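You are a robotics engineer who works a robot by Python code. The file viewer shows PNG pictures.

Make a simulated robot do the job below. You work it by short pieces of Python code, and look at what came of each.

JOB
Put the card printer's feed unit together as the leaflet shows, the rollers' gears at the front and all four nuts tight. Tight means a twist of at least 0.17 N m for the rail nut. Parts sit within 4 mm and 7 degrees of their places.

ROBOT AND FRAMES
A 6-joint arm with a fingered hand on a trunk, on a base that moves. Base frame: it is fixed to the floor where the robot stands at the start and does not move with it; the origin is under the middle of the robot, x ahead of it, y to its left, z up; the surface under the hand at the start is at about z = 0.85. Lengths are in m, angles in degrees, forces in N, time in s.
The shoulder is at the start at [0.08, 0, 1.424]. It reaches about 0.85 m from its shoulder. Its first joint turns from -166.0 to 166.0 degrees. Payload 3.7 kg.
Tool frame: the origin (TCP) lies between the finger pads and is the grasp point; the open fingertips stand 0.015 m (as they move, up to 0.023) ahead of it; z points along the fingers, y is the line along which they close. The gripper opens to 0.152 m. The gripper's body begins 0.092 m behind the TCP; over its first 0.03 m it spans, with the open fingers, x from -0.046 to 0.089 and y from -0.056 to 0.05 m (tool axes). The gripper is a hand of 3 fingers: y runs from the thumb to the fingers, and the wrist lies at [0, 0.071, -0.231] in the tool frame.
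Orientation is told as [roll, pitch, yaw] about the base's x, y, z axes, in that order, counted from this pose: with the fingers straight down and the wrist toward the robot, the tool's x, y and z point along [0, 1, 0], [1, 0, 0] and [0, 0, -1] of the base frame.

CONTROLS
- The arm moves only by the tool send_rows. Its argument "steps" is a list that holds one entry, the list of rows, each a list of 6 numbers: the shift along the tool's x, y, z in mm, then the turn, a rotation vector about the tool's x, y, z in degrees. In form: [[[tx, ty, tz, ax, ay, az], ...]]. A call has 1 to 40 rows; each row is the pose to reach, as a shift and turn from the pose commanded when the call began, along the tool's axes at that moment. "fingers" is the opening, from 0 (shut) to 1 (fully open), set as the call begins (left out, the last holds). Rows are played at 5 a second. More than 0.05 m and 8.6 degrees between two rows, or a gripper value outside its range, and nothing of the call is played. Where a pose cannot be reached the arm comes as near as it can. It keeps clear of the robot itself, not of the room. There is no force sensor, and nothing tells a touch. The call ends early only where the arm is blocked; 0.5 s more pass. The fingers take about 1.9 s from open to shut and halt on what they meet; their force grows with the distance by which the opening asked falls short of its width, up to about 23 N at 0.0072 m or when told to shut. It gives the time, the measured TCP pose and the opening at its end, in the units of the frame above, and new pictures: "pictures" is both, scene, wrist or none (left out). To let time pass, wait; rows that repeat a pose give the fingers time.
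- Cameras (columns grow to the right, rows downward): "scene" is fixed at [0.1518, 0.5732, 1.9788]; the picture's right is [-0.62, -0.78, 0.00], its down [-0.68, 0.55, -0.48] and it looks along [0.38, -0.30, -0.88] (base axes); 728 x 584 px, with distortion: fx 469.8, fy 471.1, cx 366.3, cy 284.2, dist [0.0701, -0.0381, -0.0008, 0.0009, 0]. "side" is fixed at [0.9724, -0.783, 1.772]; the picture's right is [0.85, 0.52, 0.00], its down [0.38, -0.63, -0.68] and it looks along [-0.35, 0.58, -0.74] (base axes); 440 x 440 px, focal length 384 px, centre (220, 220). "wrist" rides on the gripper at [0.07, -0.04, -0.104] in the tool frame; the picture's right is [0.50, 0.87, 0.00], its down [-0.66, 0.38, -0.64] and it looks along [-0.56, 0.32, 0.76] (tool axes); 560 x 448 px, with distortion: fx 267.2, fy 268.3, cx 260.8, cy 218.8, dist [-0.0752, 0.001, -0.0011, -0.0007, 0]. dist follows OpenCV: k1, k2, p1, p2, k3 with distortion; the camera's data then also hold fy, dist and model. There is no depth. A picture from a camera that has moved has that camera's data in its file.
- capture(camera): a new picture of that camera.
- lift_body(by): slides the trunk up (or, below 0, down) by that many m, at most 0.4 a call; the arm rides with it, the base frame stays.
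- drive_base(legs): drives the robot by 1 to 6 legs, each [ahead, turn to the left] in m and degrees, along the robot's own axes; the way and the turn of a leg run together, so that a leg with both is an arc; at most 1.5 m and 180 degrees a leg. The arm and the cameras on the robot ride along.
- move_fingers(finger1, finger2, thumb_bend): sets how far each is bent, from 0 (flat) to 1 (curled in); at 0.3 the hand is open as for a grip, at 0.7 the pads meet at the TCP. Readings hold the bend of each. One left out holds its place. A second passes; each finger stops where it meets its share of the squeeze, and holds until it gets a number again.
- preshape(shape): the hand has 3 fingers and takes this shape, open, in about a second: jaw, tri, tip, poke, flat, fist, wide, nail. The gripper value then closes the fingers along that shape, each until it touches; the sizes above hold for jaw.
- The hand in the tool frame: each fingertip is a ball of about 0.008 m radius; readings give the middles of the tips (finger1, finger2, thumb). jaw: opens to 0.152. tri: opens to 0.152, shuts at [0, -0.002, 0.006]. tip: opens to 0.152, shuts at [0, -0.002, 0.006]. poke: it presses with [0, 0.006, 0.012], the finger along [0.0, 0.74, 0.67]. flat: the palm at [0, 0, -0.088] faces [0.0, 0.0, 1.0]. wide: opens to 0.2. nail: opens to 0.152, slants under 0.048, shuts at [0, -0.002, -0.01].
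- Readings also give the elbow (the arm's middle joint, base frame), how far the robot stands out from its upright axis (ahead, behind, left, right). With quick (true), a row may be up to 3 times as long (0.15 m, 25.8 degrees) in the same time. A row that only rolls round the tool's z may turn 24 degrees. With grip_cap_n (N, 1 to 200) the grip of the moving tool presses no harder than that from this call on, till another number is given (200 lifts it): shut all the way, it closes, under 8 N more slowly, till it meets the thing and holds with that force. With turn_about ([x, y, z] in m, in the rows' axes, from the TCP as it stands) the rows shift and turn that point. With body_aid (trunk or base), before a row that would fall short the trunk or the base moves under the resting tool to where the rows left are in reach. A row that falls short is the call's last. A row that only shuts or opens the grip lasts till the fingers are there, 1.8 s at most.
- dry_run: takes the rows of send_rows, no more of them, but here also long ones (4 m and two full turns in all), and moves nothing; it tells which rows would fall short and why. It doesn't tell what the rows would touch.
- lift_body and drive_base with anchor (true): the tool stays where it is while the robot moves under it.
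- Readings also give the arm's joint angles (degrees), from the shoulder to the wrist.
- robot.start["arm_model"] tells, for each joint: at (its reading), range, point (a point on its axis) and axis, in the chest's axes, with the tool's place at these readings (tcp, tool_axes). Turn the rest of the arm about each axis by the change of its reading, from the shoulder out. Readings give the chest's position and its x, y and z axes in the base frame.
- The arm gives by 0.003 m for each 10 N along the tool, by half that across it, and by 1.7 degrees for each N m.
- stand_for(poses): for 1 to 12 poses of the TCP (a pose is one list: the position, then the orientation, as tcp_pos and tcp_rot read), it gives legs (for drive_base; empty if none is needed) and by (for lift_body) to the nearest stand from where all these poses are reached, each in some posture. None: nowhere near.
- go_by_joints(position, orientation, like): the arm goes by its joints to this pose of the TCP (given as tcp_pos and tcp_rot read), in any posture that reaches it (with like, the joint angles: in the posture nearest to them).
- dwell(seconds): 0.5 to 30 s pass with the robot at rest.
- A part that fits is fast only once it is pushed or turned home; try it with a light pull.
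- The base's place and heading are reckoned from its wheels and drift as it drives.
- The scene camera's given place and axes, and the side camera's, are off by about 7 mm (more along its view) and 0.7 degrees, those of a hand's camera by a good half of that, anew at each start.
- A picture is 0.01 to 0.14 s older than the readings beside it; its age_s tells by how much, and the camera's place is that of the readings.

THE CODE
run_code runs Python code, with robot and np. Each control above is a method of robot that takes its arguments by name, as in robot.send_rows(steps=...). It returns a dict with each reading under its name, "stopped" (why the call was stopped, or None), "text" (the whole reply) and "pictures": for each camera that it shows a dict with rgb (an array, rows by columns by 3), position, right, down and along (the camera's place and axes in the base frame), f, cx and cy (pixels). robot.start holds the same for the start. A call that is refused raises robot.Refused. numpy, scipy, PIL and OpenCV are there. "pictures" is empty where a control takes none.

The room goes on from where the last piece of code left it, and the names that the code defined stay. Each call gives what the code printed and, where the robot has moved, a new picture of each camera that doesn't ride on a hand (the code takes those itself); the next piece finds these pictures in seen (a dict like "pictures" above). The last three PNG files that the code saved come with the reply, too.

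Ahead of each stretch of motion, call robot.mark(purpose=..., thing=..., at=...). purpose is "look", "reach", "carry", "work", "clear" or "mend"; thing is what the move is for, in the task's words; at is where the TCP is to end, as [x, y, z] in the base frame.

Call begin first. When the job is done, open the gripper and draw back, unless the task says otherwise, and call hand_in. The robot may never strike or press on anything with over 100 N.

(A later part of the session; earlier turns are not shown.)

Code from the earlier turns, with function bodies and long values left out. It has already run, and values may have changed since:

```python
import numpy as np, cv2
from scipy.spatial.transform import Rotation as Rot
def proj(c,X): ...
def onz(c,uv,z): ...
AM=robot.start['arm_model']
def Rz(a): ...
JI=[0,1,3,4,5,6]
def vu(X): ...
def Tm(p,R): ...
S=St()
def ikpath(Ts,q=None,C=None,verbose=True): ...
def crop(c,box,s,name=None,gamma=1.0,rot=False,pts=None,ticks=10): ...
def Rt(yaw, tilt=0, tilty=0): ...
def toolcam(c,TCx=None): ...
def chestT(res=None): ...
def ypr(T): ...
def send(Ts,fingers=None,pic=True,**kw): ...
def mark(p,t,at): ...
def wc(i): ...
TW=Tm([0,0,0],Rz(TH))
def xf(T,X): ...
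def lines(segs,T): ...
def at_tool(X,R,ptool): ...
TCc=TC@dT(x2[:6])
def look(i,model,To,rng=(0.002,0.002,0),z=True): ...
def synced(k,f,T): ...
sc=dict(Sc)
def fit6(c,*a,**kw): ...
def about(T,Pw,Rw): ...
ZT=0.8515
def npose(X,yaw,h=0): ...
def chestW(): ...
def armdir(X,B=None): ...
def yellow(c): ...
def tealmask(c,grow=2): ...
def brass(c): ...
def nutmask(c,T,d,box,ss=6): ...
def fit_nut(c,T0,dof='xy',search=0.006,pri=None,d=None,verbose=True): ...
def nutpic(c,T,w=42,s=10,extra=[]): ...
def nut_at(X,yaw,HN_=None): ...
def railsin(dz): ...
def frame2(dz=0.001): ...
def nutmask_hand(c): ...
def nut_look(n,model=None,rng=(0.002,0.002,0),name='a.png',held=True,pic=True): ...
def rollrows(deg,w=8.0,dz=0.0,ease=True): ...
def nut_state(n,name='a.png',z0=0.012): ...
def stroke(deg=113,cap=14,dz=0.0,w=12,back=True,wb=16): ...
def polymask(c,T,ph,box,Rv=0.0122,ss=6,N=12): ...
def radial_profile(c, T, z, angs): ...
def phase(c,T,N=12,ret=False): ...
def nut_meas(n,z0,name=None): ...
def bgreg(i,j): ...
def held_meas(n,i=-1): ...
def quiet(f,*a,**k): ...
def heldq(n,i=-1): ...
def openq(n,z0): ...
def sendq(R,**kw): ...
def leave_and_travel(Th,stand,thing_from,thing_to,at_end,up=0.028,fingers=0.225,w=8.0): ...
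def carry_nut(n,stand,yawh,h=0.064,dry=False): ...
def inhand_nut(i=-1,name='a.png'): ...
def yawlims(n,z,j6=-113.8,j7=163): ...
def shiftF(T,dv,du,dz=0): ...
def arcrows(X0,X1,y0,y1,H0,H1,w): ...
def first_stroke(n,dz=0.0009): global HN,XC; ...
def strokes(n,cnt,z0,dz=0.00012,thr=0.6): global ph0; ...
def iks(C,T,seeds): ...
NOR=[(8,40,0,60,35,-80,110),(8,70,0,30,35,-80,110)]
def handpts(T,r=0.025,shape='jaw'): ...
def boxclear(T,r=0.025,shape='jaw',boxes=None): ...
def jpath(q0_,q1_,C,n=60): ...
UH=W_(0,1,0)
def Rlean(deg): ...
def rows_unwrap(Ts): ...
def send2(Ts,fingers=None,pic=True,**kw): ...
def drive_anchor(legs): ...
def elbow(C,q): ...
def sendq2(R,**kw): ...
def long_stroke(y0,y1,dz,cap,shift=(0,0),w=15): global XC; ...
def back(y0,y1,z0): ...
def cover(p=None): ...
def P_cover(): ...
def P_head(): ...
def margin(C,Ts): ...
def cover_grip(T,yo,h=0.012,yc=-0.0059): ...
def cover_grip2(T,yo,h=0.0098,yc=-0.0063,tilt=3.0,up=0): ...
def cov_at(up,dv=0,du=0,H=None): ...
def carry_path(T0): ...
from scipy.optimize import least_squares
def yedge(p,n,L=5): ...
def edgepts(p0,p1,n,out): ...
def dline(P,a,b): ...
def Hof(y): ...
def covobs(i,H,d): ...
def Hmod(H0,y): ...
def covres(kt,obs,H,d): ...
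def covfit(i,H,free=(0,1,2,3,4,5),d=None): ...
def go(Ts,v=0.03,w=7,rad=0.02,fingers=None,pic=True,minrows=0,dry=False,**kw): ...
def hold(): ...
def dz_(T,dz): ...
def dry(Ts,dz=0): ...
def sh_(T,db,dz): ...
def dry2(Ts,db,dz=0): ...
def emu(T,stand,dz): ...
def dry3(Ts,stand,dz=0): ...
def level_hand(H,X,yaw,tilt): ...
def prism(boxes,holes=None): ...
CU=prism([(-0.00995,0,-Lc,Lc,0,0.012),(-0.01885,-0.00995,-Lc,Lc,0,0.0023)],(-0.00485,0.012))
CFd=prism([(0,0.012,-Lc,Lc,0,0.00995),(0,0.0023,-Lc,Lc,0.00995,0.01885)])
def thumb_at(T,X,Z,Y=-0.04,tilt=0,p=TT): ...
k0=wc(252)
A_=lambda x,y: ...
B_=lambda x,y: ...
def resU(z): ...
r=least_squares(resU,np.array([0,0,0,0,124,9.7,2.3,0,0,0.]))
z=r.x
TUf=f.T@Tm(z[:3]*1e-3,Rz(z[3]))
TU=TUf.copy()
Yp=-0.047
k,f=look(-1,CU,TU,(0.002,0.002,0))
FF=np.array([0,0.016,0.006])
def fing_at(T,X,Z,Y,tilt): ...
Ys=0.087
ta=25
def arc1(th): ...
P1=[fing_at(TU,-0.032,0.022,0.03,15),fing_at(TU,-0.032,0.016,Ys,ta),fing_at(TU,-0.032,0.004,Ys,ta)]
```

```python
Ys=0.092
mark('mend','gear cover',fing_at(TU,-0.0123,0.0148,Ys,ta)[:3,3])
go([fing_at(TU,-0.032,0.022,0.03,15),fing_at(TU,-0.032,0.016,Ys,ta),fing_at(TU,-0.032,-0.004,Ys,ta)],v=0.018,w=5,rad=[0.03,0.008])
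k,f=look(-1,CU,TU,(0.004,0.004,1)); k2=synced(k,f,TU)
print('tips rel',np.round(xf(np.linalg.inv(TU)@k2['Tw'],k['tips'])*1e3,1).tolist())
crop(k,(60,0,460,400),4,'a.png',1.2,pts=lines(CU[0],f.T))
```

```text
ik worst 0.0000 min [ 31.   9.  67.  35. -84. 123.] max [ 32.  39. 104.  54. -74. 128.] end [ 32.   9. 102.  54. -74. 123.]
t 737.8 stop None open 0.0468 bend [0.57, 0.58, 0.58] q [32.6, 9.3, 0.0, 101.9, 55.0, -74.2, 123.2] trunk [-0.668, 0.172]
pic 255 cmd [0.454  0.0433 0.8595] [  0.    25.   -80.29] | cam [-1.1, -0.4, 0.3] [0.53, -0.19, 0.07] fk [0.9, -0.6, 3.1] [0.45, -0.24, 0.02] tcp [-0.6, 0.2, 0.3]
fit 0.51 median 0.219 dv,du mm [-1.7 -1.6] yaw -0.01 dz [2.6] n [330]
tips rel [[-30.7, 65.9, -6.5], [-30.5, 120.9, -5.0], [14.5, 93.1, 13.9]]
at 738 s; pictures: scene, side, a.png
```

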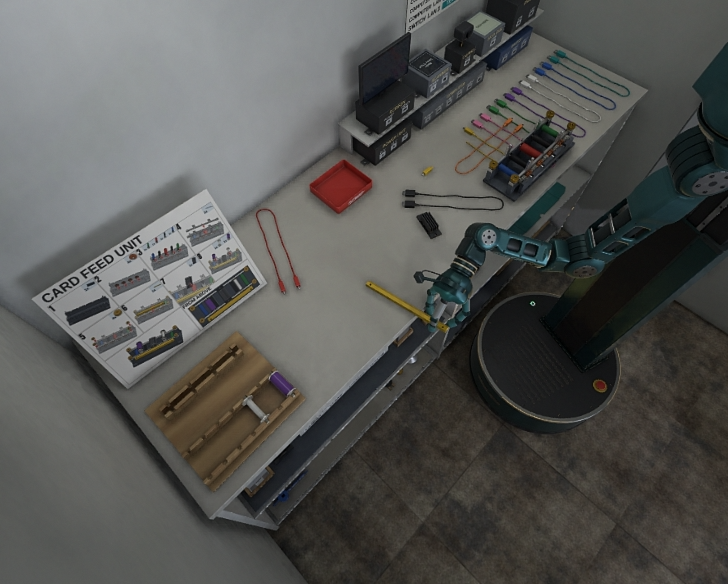

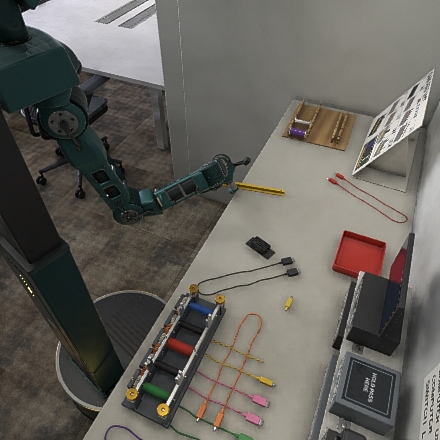

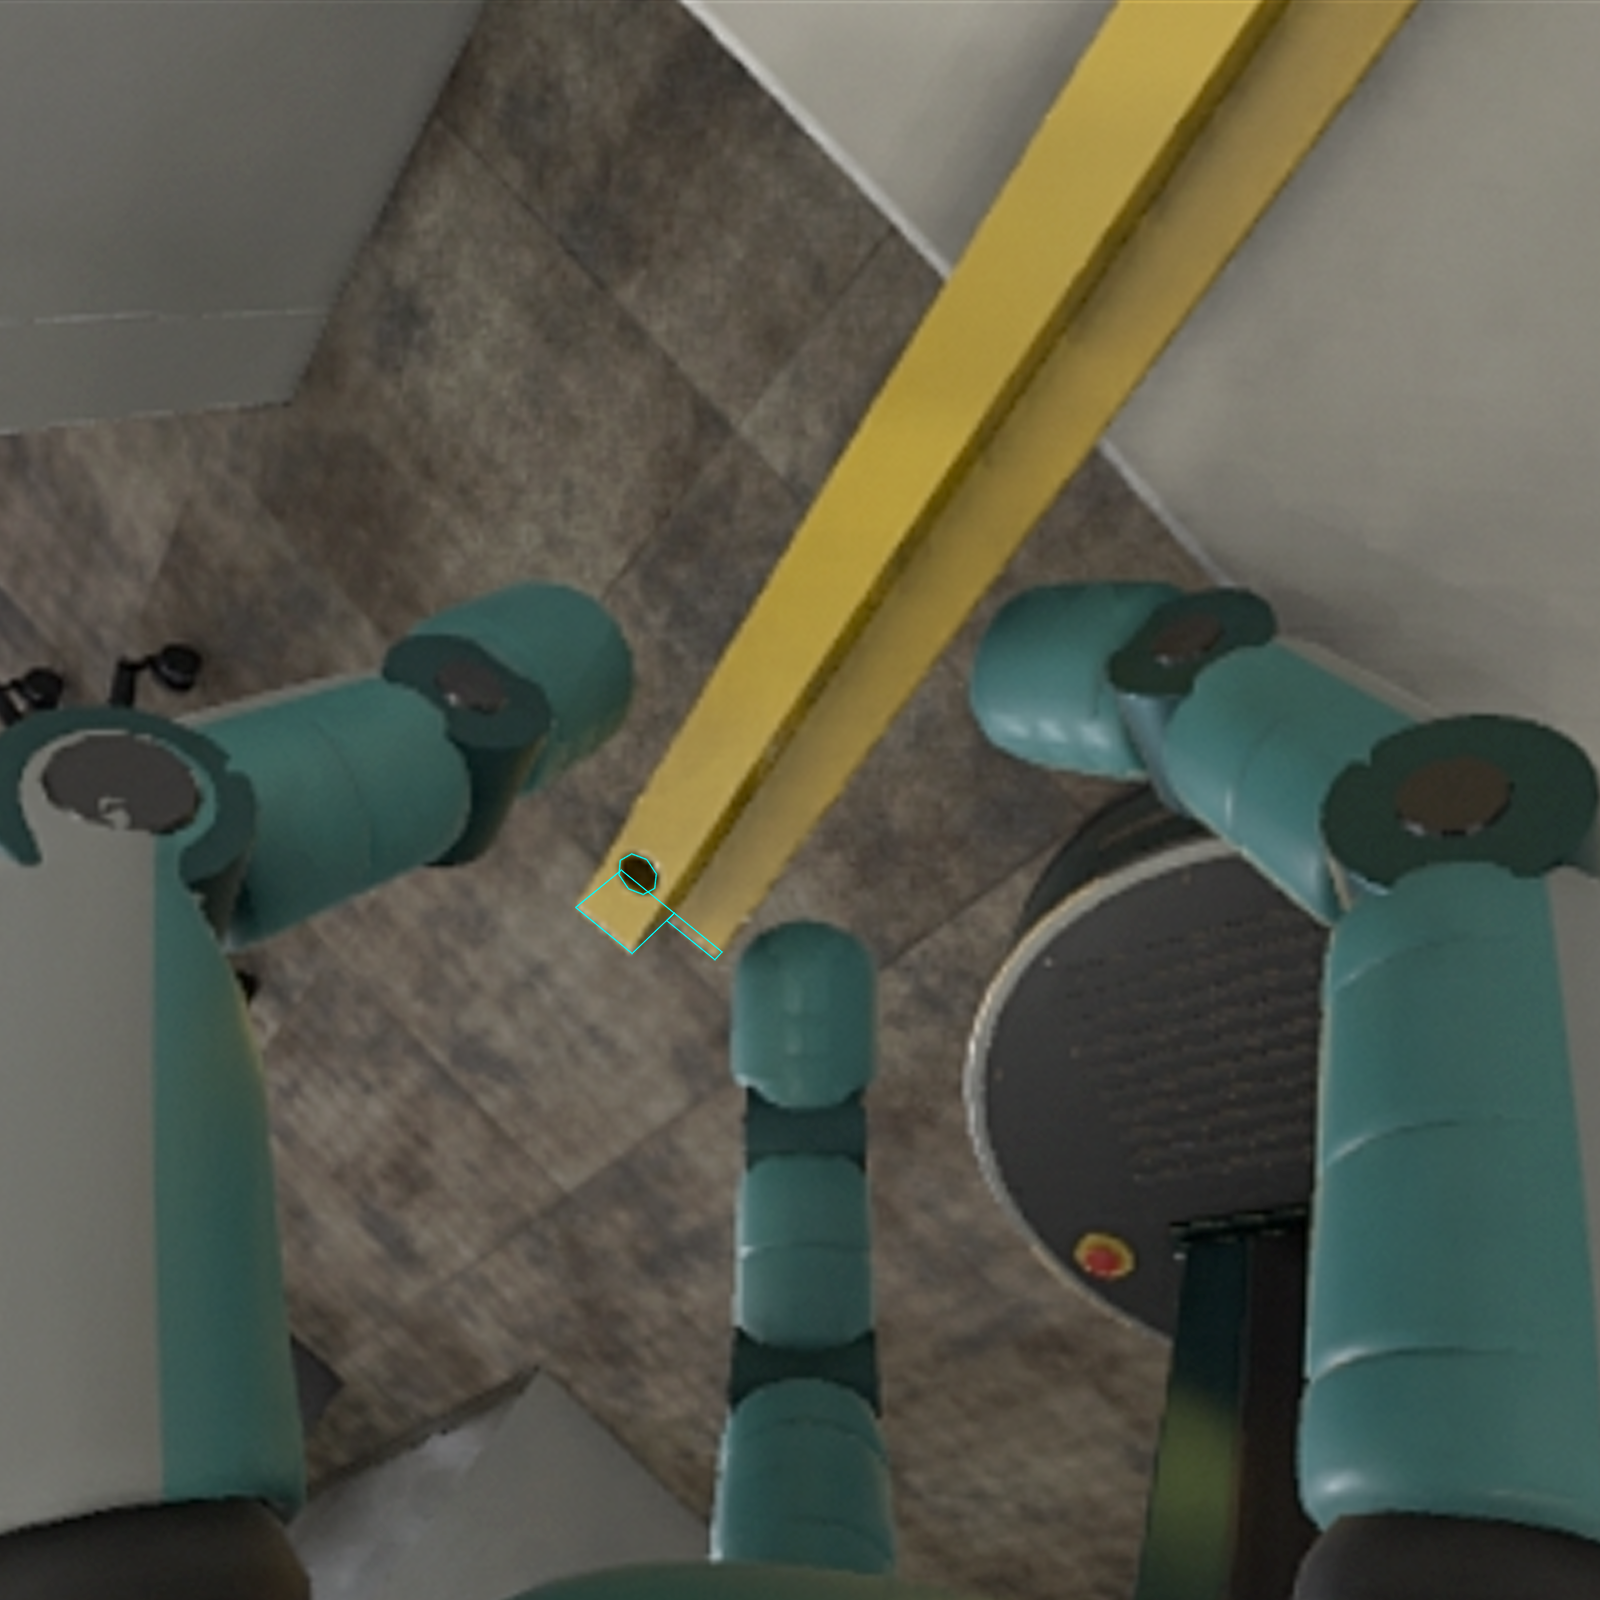

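```python
pts=[(-0.029,-0.0075),(-0.0245,-0.008)]+[tuple(arc1(t)+[-0.0005,0.0005]) for t in (10,25,40,55,72)]
go([fing_at(TU,x,z,Ys,ta) for x,z in pts],v=0.003,rad=0.002)
k=wc(-1); print('tips rel',np.round(xf(np.linalg.inv(TU)@k['Tw'],k['tips'])*1e3,1).tolist())
def lines2(segs,T,c):
    out=[]
    for a,b in segs:
        P=xf(T,np.linspace(a,b,40)); D=P-c['position']; ok=(D@c['along'])/np.linalg.norm(D,axis=1)>0.55
        if ok.sum()>1: out.append(P[ok])
    return out
crop(k,(60,0,460,400),4,'a.png',1.2,pts=lines2(CFd[0],TU,k))
```

```text
ik worst 0.0000 min [ 30.   9. 101.  52. -74. 123.] max [ 32.  11. 103.  54. -73. 127.] end [ 30.  11. 103.  52. -74. 127.]
t 740.6 stop None open 0.0465 bend [0.58, 0.58, 0.58] q [30.0, 11.7, 0.0, 102.8, 52.8, -74.3, 127.4] trunk [-0.668, 0.172]
pic 256 cmd [0.4509 0.0615 0.8782] [  0.    25.   -80.29] | cam [0.0, -0.4, -0.6] [0.42, -0.07, 0.04] fk [0.8, -0.6, 3.0] [0.39, -0.17, 0.09] tcp [-1.7, 0.0, 0.4]
tips rel [[-12.8, 62.8, 15.7], [-13.5, 119.1, 16.0], [31.6, 91.4, 34.8]]
at 741 s; pictures: scene, side, a.png
```

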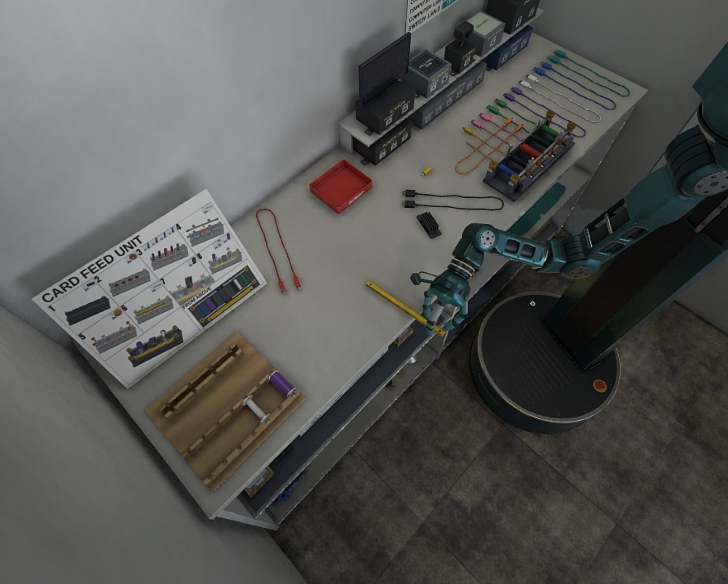

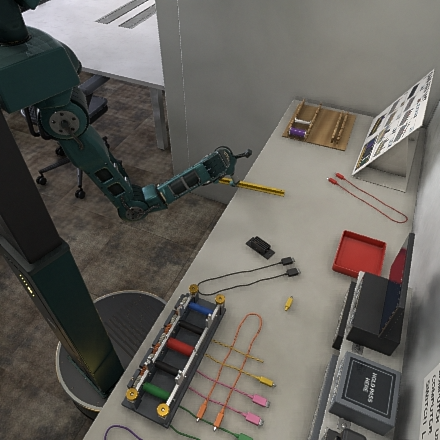

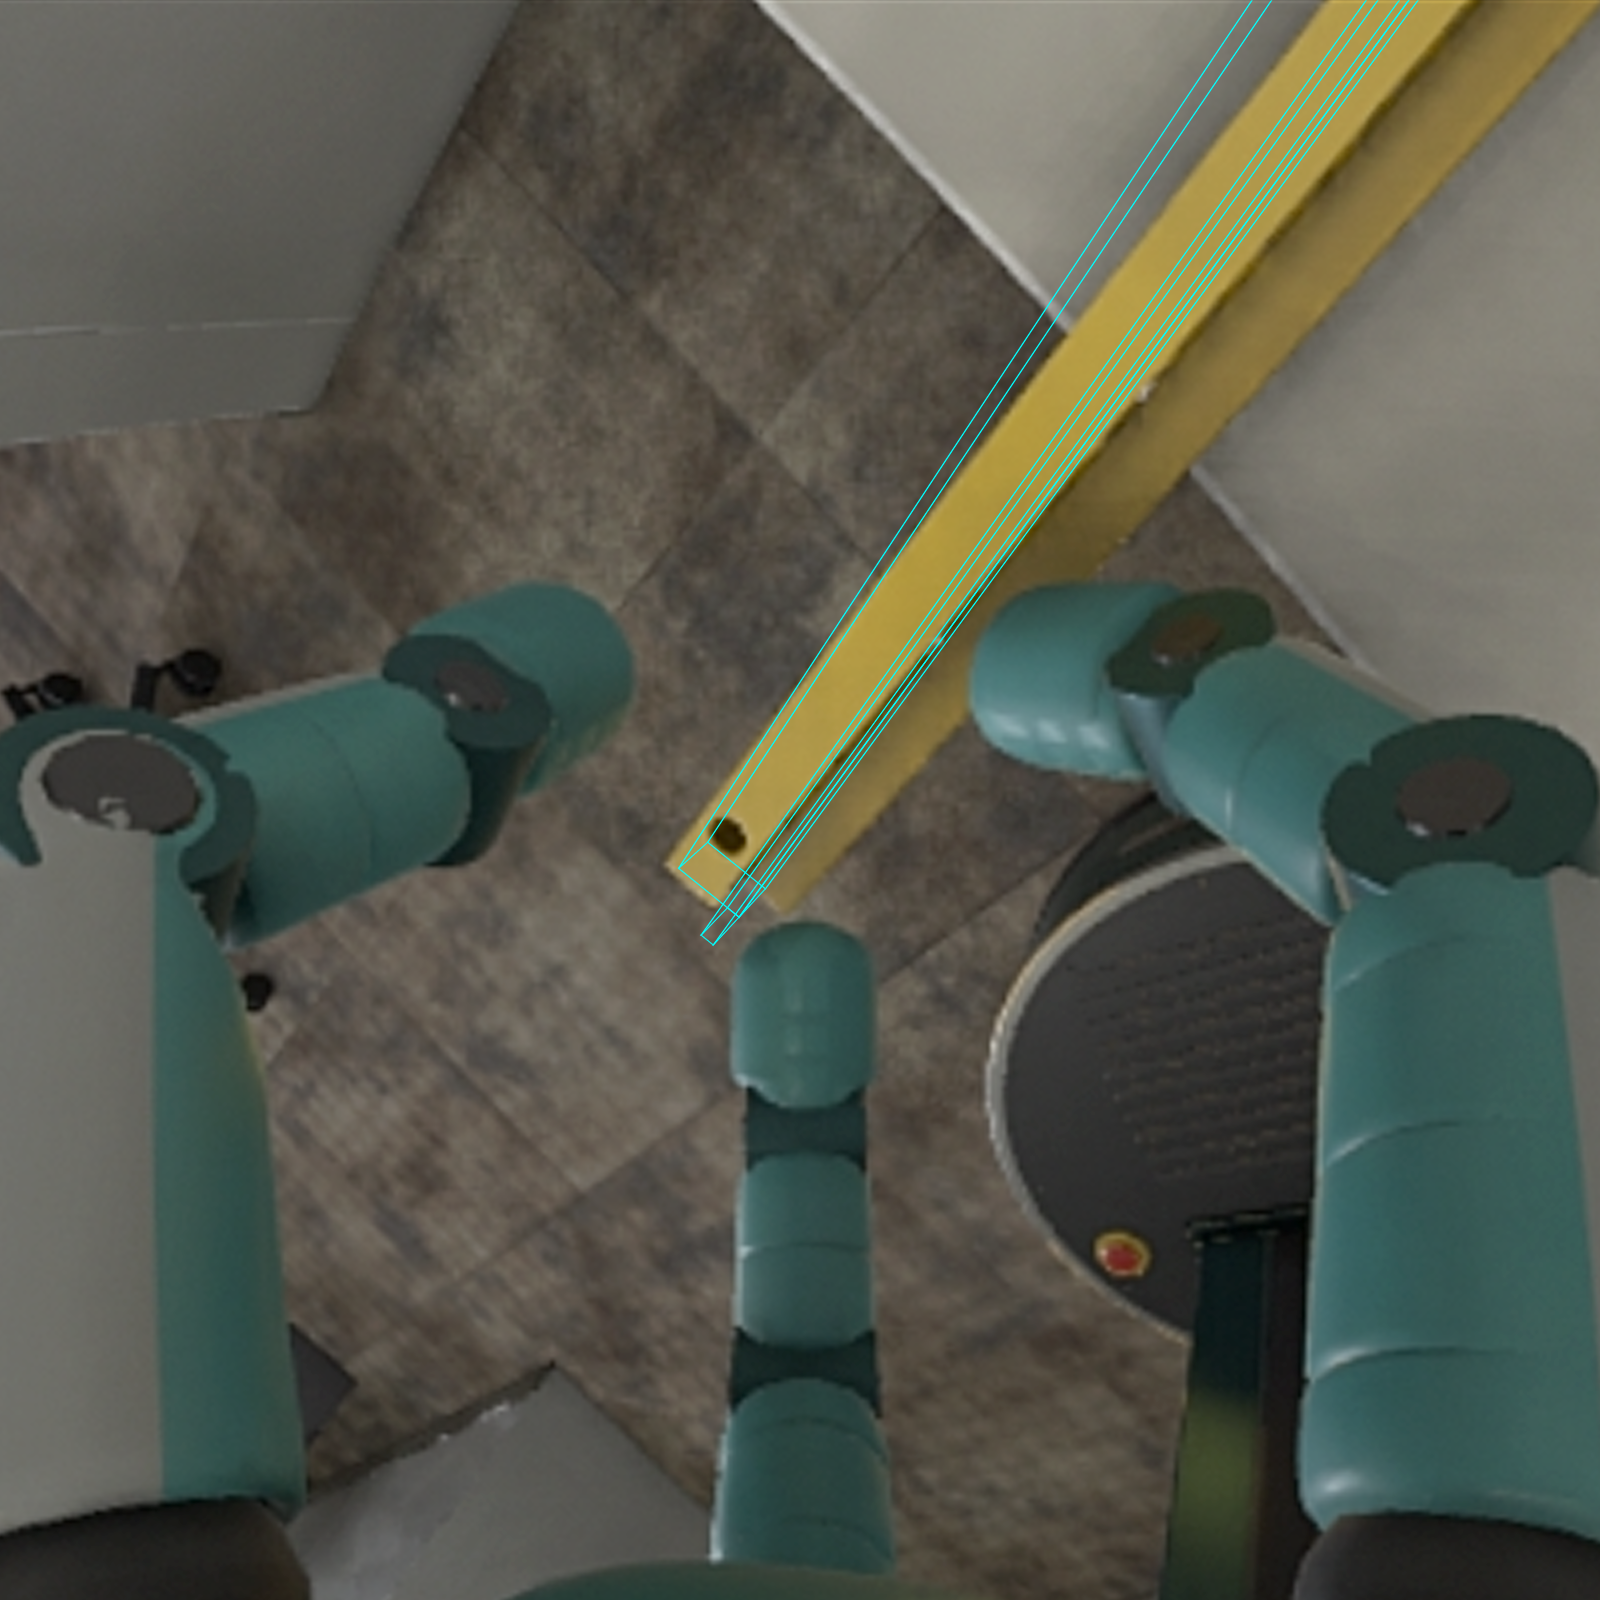

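```python
sc['rgb']=robot.capture(camera='scene')['pictures']['scene']['rgb']
T0=TU@Tm([0.003,0,0],Rz(-3))
k,f=look(-1,CU,T0,(0.006,0.003,2),z=False); TU2=f.T.copy(); print(vu(TU2[:3,3]),ypr(TU2))
crop(k,(60,0,460,400),3,'a.png',1.2,pts=lines2(CU[0],TU2,k))
crop(sc,(350,265,465,345),10,'b.png',1.3,pts=lines(CU[0],TU2))
C=chestT(); print(S.zc,[np.round(q,0) for q in NOR], AM.keys() if hasattr(AM,'keys') else type(AM))
print([ (j.get('range')) for j in robot.start['arm_model']['joints']] if 'joints' in robot.start['arm_model'] else robot.start['arm_model'])
def track(Ts,C,q):
    qs,e=ikpath(Ts,q=q,C=C,verbose=False); return qs,e
q_now=np.array(S.last['joint angles'],float)
for dz in (0,0.08,0.165):
    C2=C.copy(); C2[2,3]+=dz
    Ts=[thumb_at(TU2,-0.005,0.010,0.09,t,np.array([0,-0.005,0.006])) for t in np.arange(25,-66,-5)]
    qs,e=track(Ts,C2,q_now); print(dz,round(e,4),[np.round(qs[i][JI]).astype(int).tolist() for i in (5,11,13,15,17)])
```

```text
fit 0.525 median 0.195 dv,du mm [ 4. -0.] yaw -0.6 dz [] n [405]
[0.5405 0.0849 0.8513] [-180.     0.  -173.9]
1.3095434914516617 [array([  8,  40,   0,  60,  35, -80, 110]), array([  8,  70,   0,  30,  35, -80, 110])] dict_keys(['at', 'range', 'point', 'axis', 'slides', 'tcp', 'tool_axes'])
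{'at': [25.53, 76.9, 0.0, 2.29, -17.83, -115.17, -27.89], 'range': [[-164.0, 164.0], [-66.0, 124.0], [0.0, 0.0], [2.0, 147.0], [-164.0, 164.0], [-115.0, 55.0], [-172.0, 172.0]], 'point': [[0.0799, 0.0001, 0.0983], [0.0799, 0.0001, 0.0001], [0.1699, -0.0428, -0.0231], [0.3871, -0.1465, -0.0431], [0.4554, -0.1792, -0.0933], [0.6131, -0.2545, -0.1266], [0.5682, -0.2545, -0.1803]], 'axis': [[0.0, -0.0001, -1.0], [-0.4309, -0.9024, 0.0001], [0.0, 0.0, 0.0], [-0.4309, -0.9024, 0.0001], [0.8864, -0.4233, -0.1874], [-0.3584, -0.8838, 0.3008], [-0.6421, -0.0005, -0.7666]], 'slides': [False, False, False, False, False, False, False], 'tcp': [0.5426, -0.2546, -0.3572], 'tool_axes': [[-0.0002, 1.0, -0.0005], [1.0, 0.0002, 0.0009], [0.0009, -0.0005, -1.0]]}
0 0.0803 [[18, 23, 95, 26, -86, 143], [9, 41, 62, 5, -95, 148], [6, 51, 40, 0, -91, 150], [5, 59, 21, -4, -88, 152], [3, 58, 21, -8, -96, 154]]
0.08 0.115 [[18, 20, 82, 27, -72, 136], [9, 43, 42, 6, -76, 147], [6, 53, 19, 0, -72, 150], [5, 53, 19, -4, -81, 153], [3, 52, 19, -7, -89, 154]]
0.165 0.1513 [[18, 22, 60, 32, -54, 125], [9, 42, 28, 6, -61, 145], [7, 43, 28, 0, -70, 150], [5, 43, 28, -4, -78, 152], [3, 43, 28, -7, -86, 154]]
at 741 s; pictures: a.png, b.png
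```

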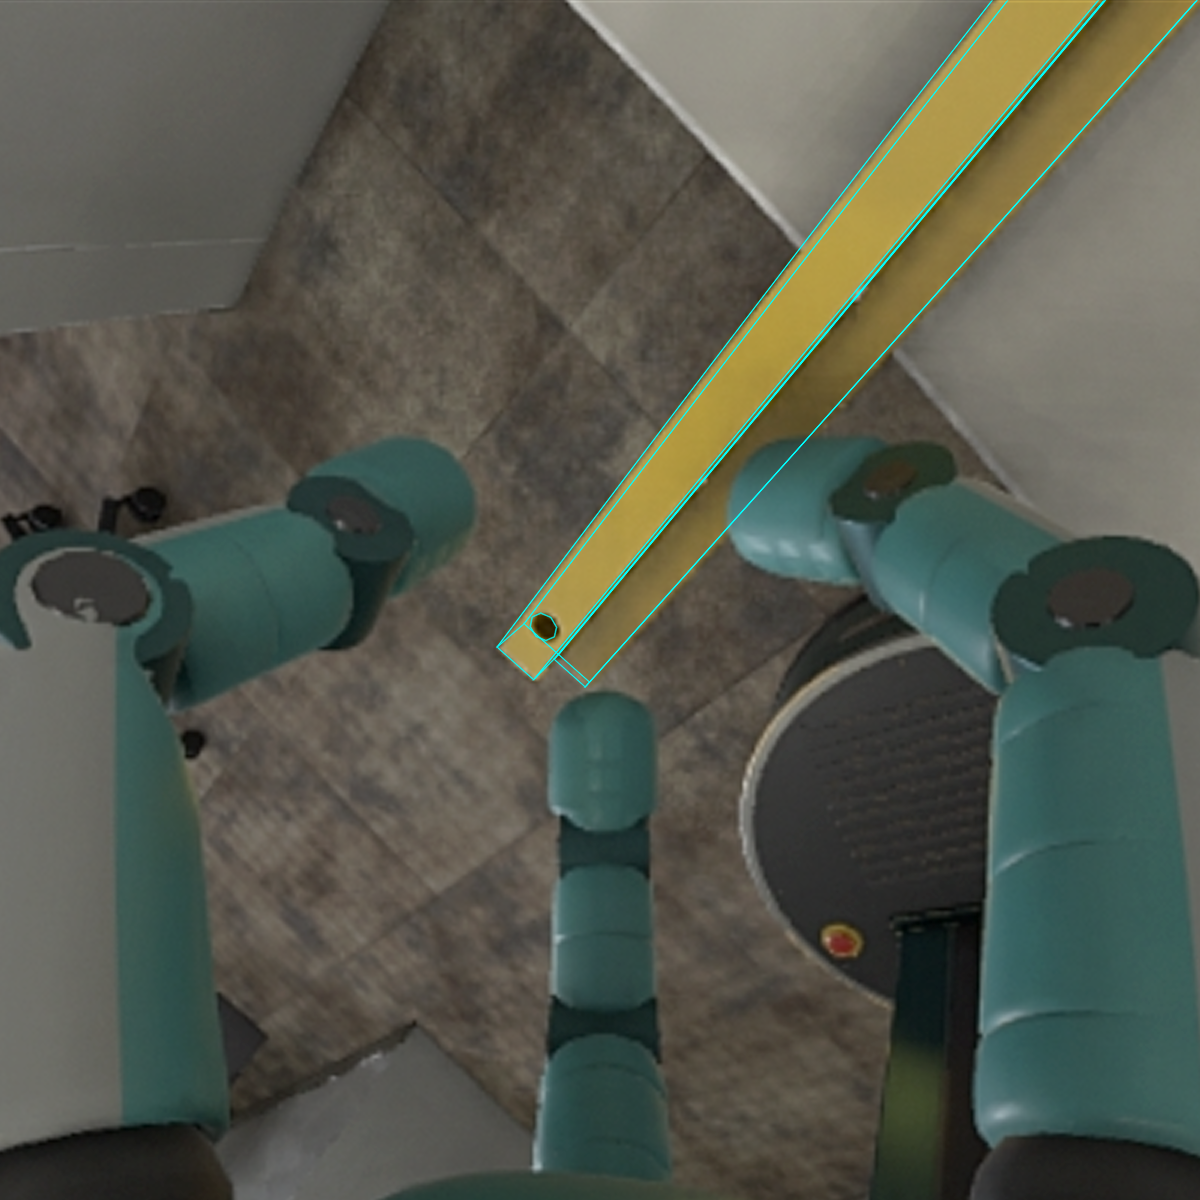

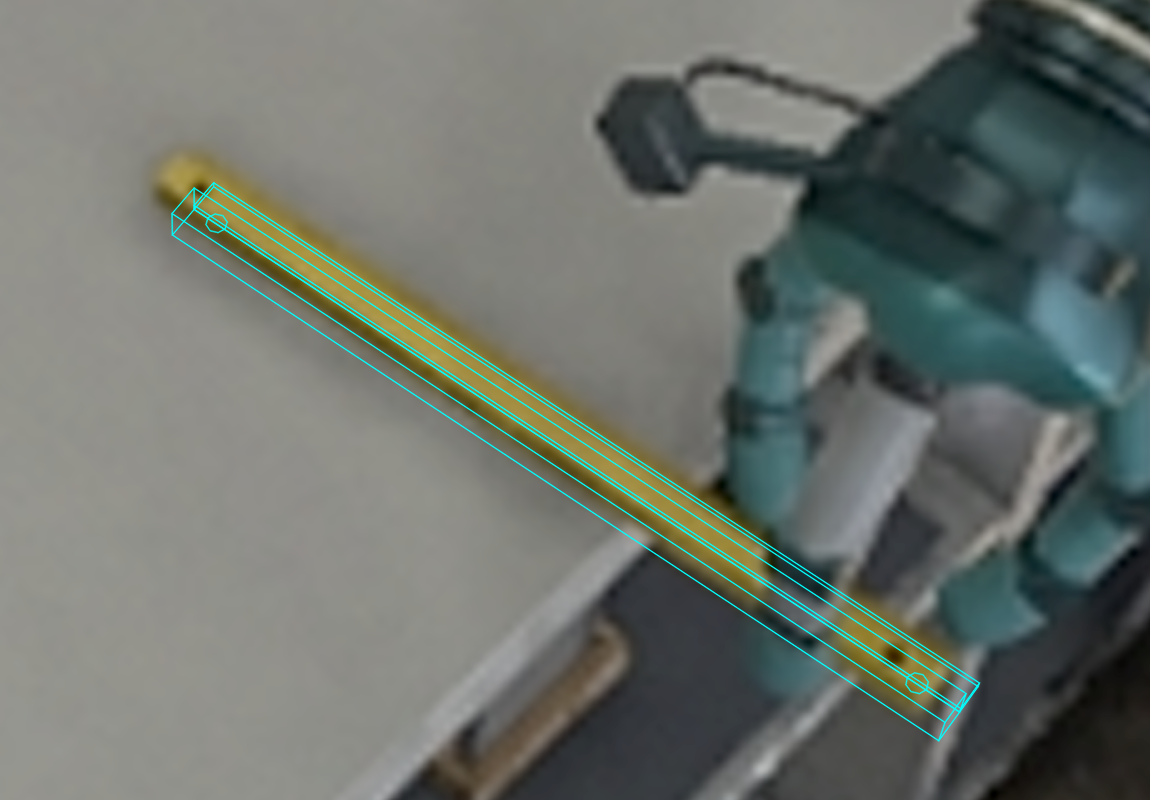

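```python
TU=TU2
def emuC(db,dz): C2=chestT()@Tm([db,0,dz],np.eye(3)); return C2
print('lean roll')
for db in (0,0.05,0.10,0.15):
  for dz in (0.04,0,-0.05,-0.1):
    C2=emuC(db,dz)
    Ts=[thumb_at(TU,-0.005,0.010,0.09,t,np.array([0,-0.005,0.006])) for t in np.arange(25,-61,-5)]
    qs,e=track(Ts,C2,q_now); print(db,dz,round(e,4),[np.round(qs[i][JI]).astype(int).tolist() for i in (5,17)],'j6min',round(qs[5:,5].min()))
print('chuck')
def chuck(T,roll,pitch=90,Y=0.105,Z=0.006,X=-0.007):
    R0_=T[:3,:3]@TW[:3,:3].T@Rt(-180)
    R_=Rot.from_rotvec(-np.radians(pitch)*T[:3,0]).as_matrix()@R0_
    R_=Rot.from_rotvec(np.radians(roll)*T[:3,1]).as_matrix()@R_
    return at_tool(xf(T,[X,Y,Z]),R_,[0,0,0.006])
print(np.round(TU[:3,:3].T@chuck(TU,0)[:3,:3],2))
for db,dz in ((0,0),(0,-0.1),(0.1,0)):
    C2=emuC(db,dz)
    for sgn in (1,-1):
        Ts=[chuck(TU,0,p) for p in range(0,91,6)]+[chuck(TU,sgn*r_) for r_ in range(0,181,6)]
        qs,e=track(Ts,C2,q_now); print(db,dz,sgn,round(e,4),[np.round(qs[i][JI]).astype(int).tolist() for i in (15,23,31,38,46)])
```

```text
lean roll
0 0.04 0.0701 [[18, 21, 89, 26, -79, 140], [3, 51, 30, -8, -96, 153]] j6min -96
0 0 0.0617 [[18, 23, 95, 26, -86, 143], [3, 58, 21, -8, -96, 154]] j6min -96
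0 -0.05 0.0428 [[18, 26, 101, 26, -95, 147], [3, 70, 2, -8, -90, 155]] j6min -104
0 -0.1 0.0286 [[18, 31, 105, 26, -103, 151], [3, 74, 2, -8, -94, 154]] j6min -112
0.05 0.04 0.0316 [[21, 13, 101, 27, -84, 140], [3, 49, 29, -8, -95, 153]] j6min -96
0.05 0 0.0159 [[21, 15, 106, 27, -91, 143], [3, 54, 26, -9, -97, 153]] j6min -104
0.05 -0.05 0.0 [[21, 19, 112, 27, -100, 148], [3, 58, 26, -9, -102, 152]] j6min -113
0.05 -0.1 0.0445 [[21, 25, 117, 28, -108, 153], [3, 55, 43, -10, -115, 150]] j6min -115
0.1 0.04 0.0 [[24, 6, 111, 29, -87, 138], [4, 45, 34, -9, -97, 153]] j6min -104
0.1 0 0.0 [[24, 8, 117, 29, -95, 142], [4, 41, 49, -10, -108, 151]] j6min -112
0.1 -0.05 0.0425 [[24, 13, 123, 29, -104, 148], [4, 41, 61, -10, -115, 149]] j6min -115
0.1 -0.1 0.1057 [[24, 19, 127, 31, -114, 153], [4, 44, 68, -12, -115, 147]] j6min -115
0.15 0.04 0.0 [[28, -2, 119, 31, -90, 136], [4, 30, 62, -10, -109, 150]] j6min -110
0.15 0 0.0238 [[28, 1, 125, 31, -98, 140], [4, 30, 71, -10, -115, 149]] j6min -115
0.15 -0.05 0.0926 [[28, 7, 132, 32, -108, 147], [4, 32, 79, -12, -115, 146]] j6min -115
0.15 -0.1 0.1673 [[28, 14, 137, 35, -115, 154], [4, 36, 86, -14, -115, 143]] j6min -115
chuck
[[-0. -1. -0.]
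 [-0.  0. -1.]
 [ 1. -0. -0.]]
0 0 1 0.1988 [[-21, 10, 59, -109, -51, 172], [-19, 6, 76, -64, -54, 136], [-20, 15, 69, -50, -83, 92], [-20, 27, 45, -54, -103, 69], [-21, 37, 19, -65, -115, 42]]
0 0 -1 1.0297 [[-21, 10, 59, -109, -51, 172], [-26, 37, 2, -132, -97, 172], [-22, 46, 2, -150, -115, 172], [-13, 52, 2, -163, -115, 172], [-3, 64, 19, -161, -108, 171]]
0 -0.1 1 0.0808 [[-19, 2, 93, -85, -46, 172], [-19, 5, 99, -53, -66, 114], [-20, 14, 92, -50, -98, 75], [-20, 23, 76, -62, -115, 46], [-21, 29, 53, -84, -115, 10]]
0 -0.1 -1 0.9606 [[-19, 2, 93, -85, -46, 172], [-24, 19, 56, -125, -70, 172], [-24, 54, 2, -129, -115, 172], [-15, 59, 2, -163, -115, 172], [-4, 72, 2, -163, -115, 172]]
0.1 0 1 0.1602 [[-29, -8, 80, -102, -58, 172], [-27, -9, 93, -64, -62, 138], [-27, -1, 90, -50, -92, 93], [-26, 8, 76, -55, -114, 63], [-27, 17, 50, -70, -115, 30]]
0.1 0 -1 1.0129 [[-29, -8, 80, -102, -58, 172], [-33, 27, 13, -124, -97, 172], [-24, 31, 19, -156, -108, 172], [-13, 40, 19, -164, -108, 172], [-2, 64, 2, -163, -115, 172]]
at 741 s; pictures: none, as the robot has not moved
```

```python
Yg=0.072
def pinch_at(T,X,Z,Y,tilt=0,yc=-0.0045): return thumb_at(T,X,Z,Y,tilt,np.array([0,yc,0.006]))
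def rolled(T,G,ang,dz=0.0,Xp=0.0):
    G2=about(G,xf(T,[Xp,0,0]),Rot.from_rotvec(np.radians(ang)*T[:3,1]).as_matrix()); G2[2,3]+=dz; return G2
for du in (-0.11,-0.125):
  for dz in (0,0.03):
    TUs=TU.copy(); TUs[:3,3]+=UH*du
    G=pinch_at(TUs,-0.005,0.0103,Yg); G2=pinch_at(TUs,0.00625,0.005,Yg)
    q1,e1=track([rolled(TUs,G,a) for a in range(0,63,4)],emuC(0,dz),q_now); q2,e2=track([rolled(TUs,G2,a,0,0.0125) for a in range(0,59,4)],emuC(0,dz),q_now)
    print(du,dz,round(e1,4),np.round(q1[0][JI]),np.round(q1[-1][JI]),round(q1[:,5].min()),round(e2,4),np.round(q2[-1][JI]),round(q2[:,5].min()))
G=pinch_at(TU,-0.005,0.0125,Yg,-2); mark('mend','gear cover',G[:3,3])
go([pinch_at(TU,-0.005,0.022,0.08,8),G],v=0.008,w=5,rad=0.006)
k,f=look(-1,CU,TU,(0.003,0.003,1)); k2=synced(k,f,TU)
print('tips rel',np.round(xf(np.linalg.inv(TU)@k2['Tw'],k['tips'])*1e3,1).tolist())
print('tips rel (readings)',np.round(xf(np.linalg.inv(TU)@k['Tw'],k['tips'])*1e3,1).tolist())
crop(k,(60,0,460,400),4,'a.png',1.2,pts=lines2(CU[0],f.T,k))
```

```text
-0.11 0 0.0 [ 31.  12. 111.  32. -97. 136.] [   8.   47.   37.  -11. -101.  147.] -109 0.0 [   9.   45.   45.   -9. -103.  147.] -108
-0.11 0.03 0.0013 [ 31.  10. 107.  32. -91. 133.] [  8.  54.  16. -10. -87. 150.] -103 0.0 [  9.  47.  33.  -9. -93. 148.] -102
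-0.125 0 0.0 [ 33.  11. 113.  33. -98. 135.] [   9.   43.   47.  -11. -106.  146.] -111 0.0 [  10.   41.   52.   -9. -106.  145.] -110
-0.125 0.03 0.0 [ 33.   9. 109.  33. -93. 132.] [  9.  45.  35. -11. -97. 147.] -105 0.0 [ 10.  42.  43.  -9. -99. 146.] -104
ik worst 0.0000 min [ 19.  12.  90.  25. -87. 129.] max [ 29.  26. 103.  50. -75. 142.] end [ 19.  26.  90.  25. -87. 142.]
t 742.5 stop None open 0.0465 bend [0.58, 0.58, 0.58] q [19.7, 26.2, 0.0, 90.7, 25.3, -87.6, 142.3] trunk [-0.668, 0.172]
pic 257 cmd [0.4699 0.068  0.87  ] [ -0.   -2.  -83.9] | cam [-0.4, 1.2, 0.1] [0.4, 0.04, 0.06] fk [0.0, -0.9, 3.4] [0.28, -0.02, -0.01] tcp [-1.4, -0.6, 0.3]
fit 0.509 median 0.23 dv,du mm [ 0.  -0.2] yaw 0.02 dz [0.2] n [296]
tips rel [[-24.9, 43.6, 14.1], [-25.5, 99.9, 14.7], [23.2, 72.2, 10.8]]
tips rel (readings) [[-24.8, 43.3, 14.4], [-25.5, 99.6, 14.9], [23.3, 72.0, 11.0]]
at 742 s; pictures: scene, side, a.png
```

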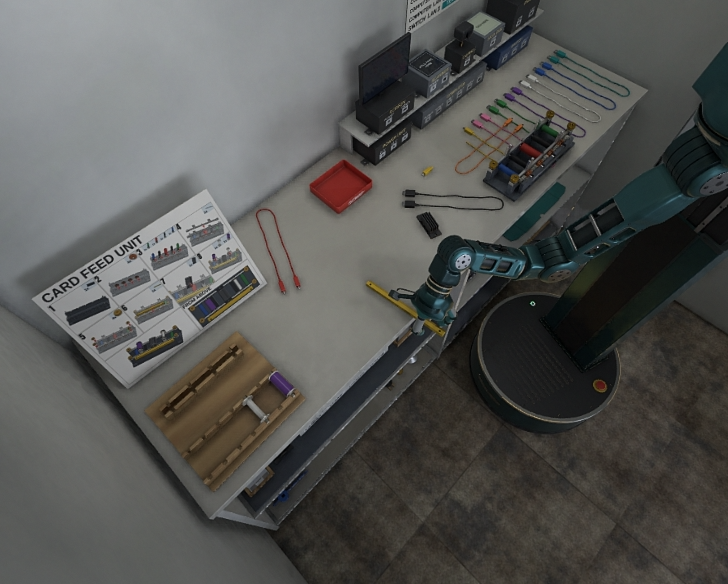

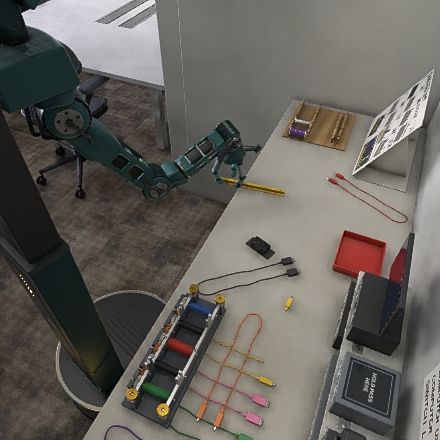

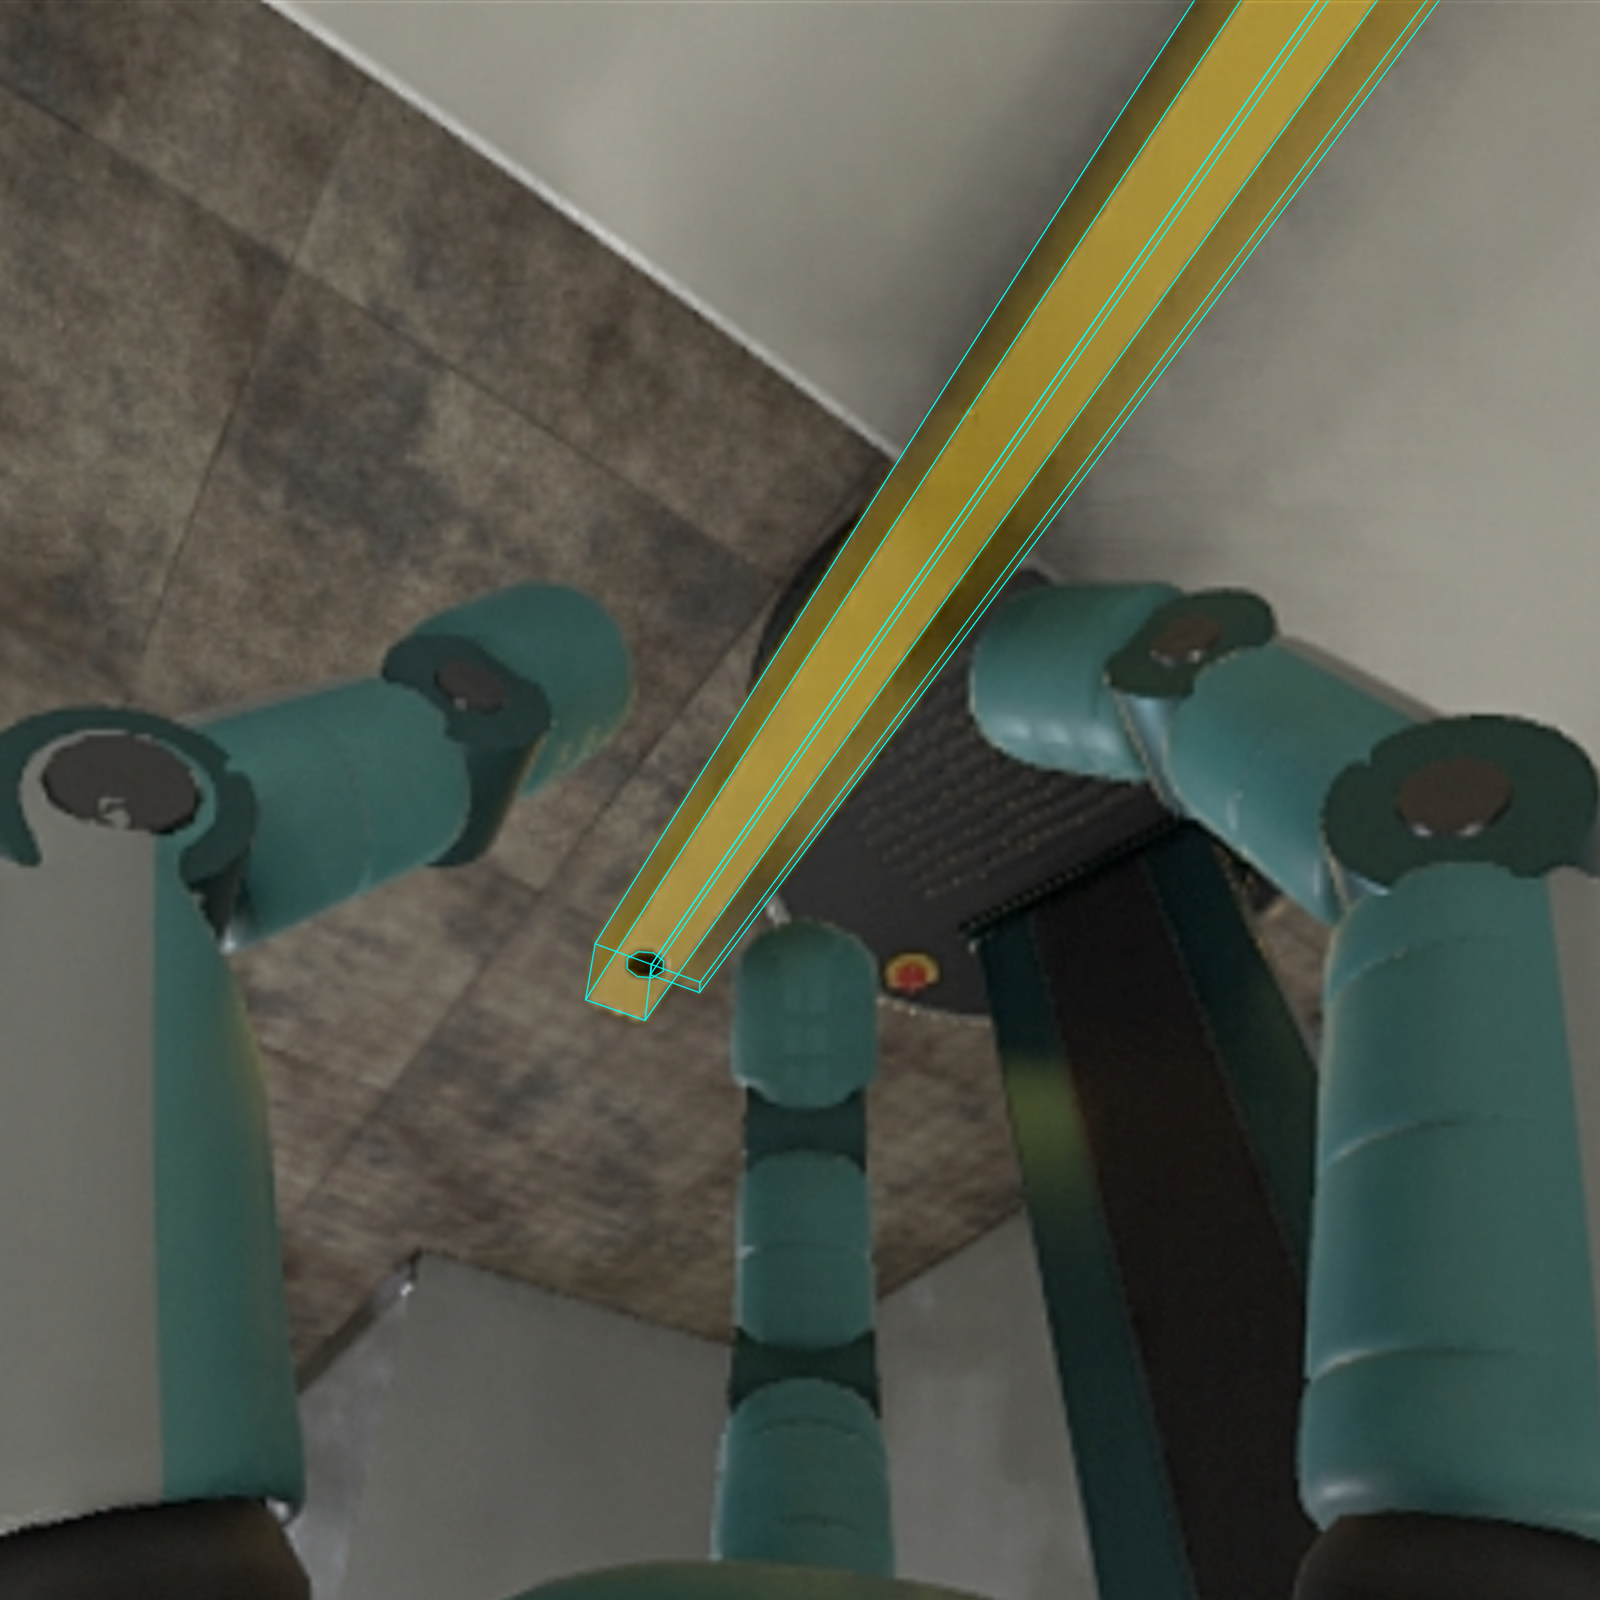

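```python
G=pinch_at(TU,-0.005,0.0096,Yg,-2)
go([G],v=0.003,pic=False)
send([G]*5,fingers=0.0,grip_cap_n=9)
c=S.W[-1]; k=wc(-1); H0=np.linalg.inv(k['Tw'])@TU
H=fit6(c,CU,H0,pri=(3,2,2,2,5,3))
print(np.round(c['tips']*1e3,1).tolist()); print('tips rel',np.round(xf(np.linalg.inv(H),c['tips'])*1e3,1).tolist())
kt=toolcam(c,TCc); crop(kt,(60,0,460,400),4,'a.png',1.2,pts=lines2(CU[0],H,kt))
```

```text
ik worst 0.0000 min [ 19.  26.  90.  25. -86. 142.] max [ 19.  26.  90.  25. -86. 142.] end [ 19.  26.  90.  25. -86. 142.]
t 743.1 stop None open 0.0465 bend [0.58, 0.58, 0.58] q [19.6, 26.1, 0.0, 90.1, 25.3, -86.9, 142.0] trunk [-0.668, 0.172]
t 745.1 stop None open 0.0162 bend [0.71, 0.7, 0.66] q [19.6, 26.1, 0.0, 90.1, 25.3, -86.9, 142.0] trunk [-0.668, 0.172]
pic 258 cmd [0.4699 0.068  0.8671] [ -0.   -2.  -83.9] | cam [0.5, -0.4, -0.0] [0.33, -0.0, 0.17] fk [1.0, -0.4, 3.0] [0.26, -0.08, 0.06] tcp [-0.4, 0.8, 0.3]
in hand: mm [ 4.24  2.39 -0.12] deg [-0.55  5.38  3.  ] score 0.463
[[8.0, 4.1, 3.3], [-9.0, 4.5, 3.3], [0.2, -16.9, 6.4]]
tips rel [[-15.4, 61.9, 12.7], [-15.0, 78.9, 13.0], [6.1, 68.7, 11.0]]
at 745 s; pictures: scene, side, a.png
```

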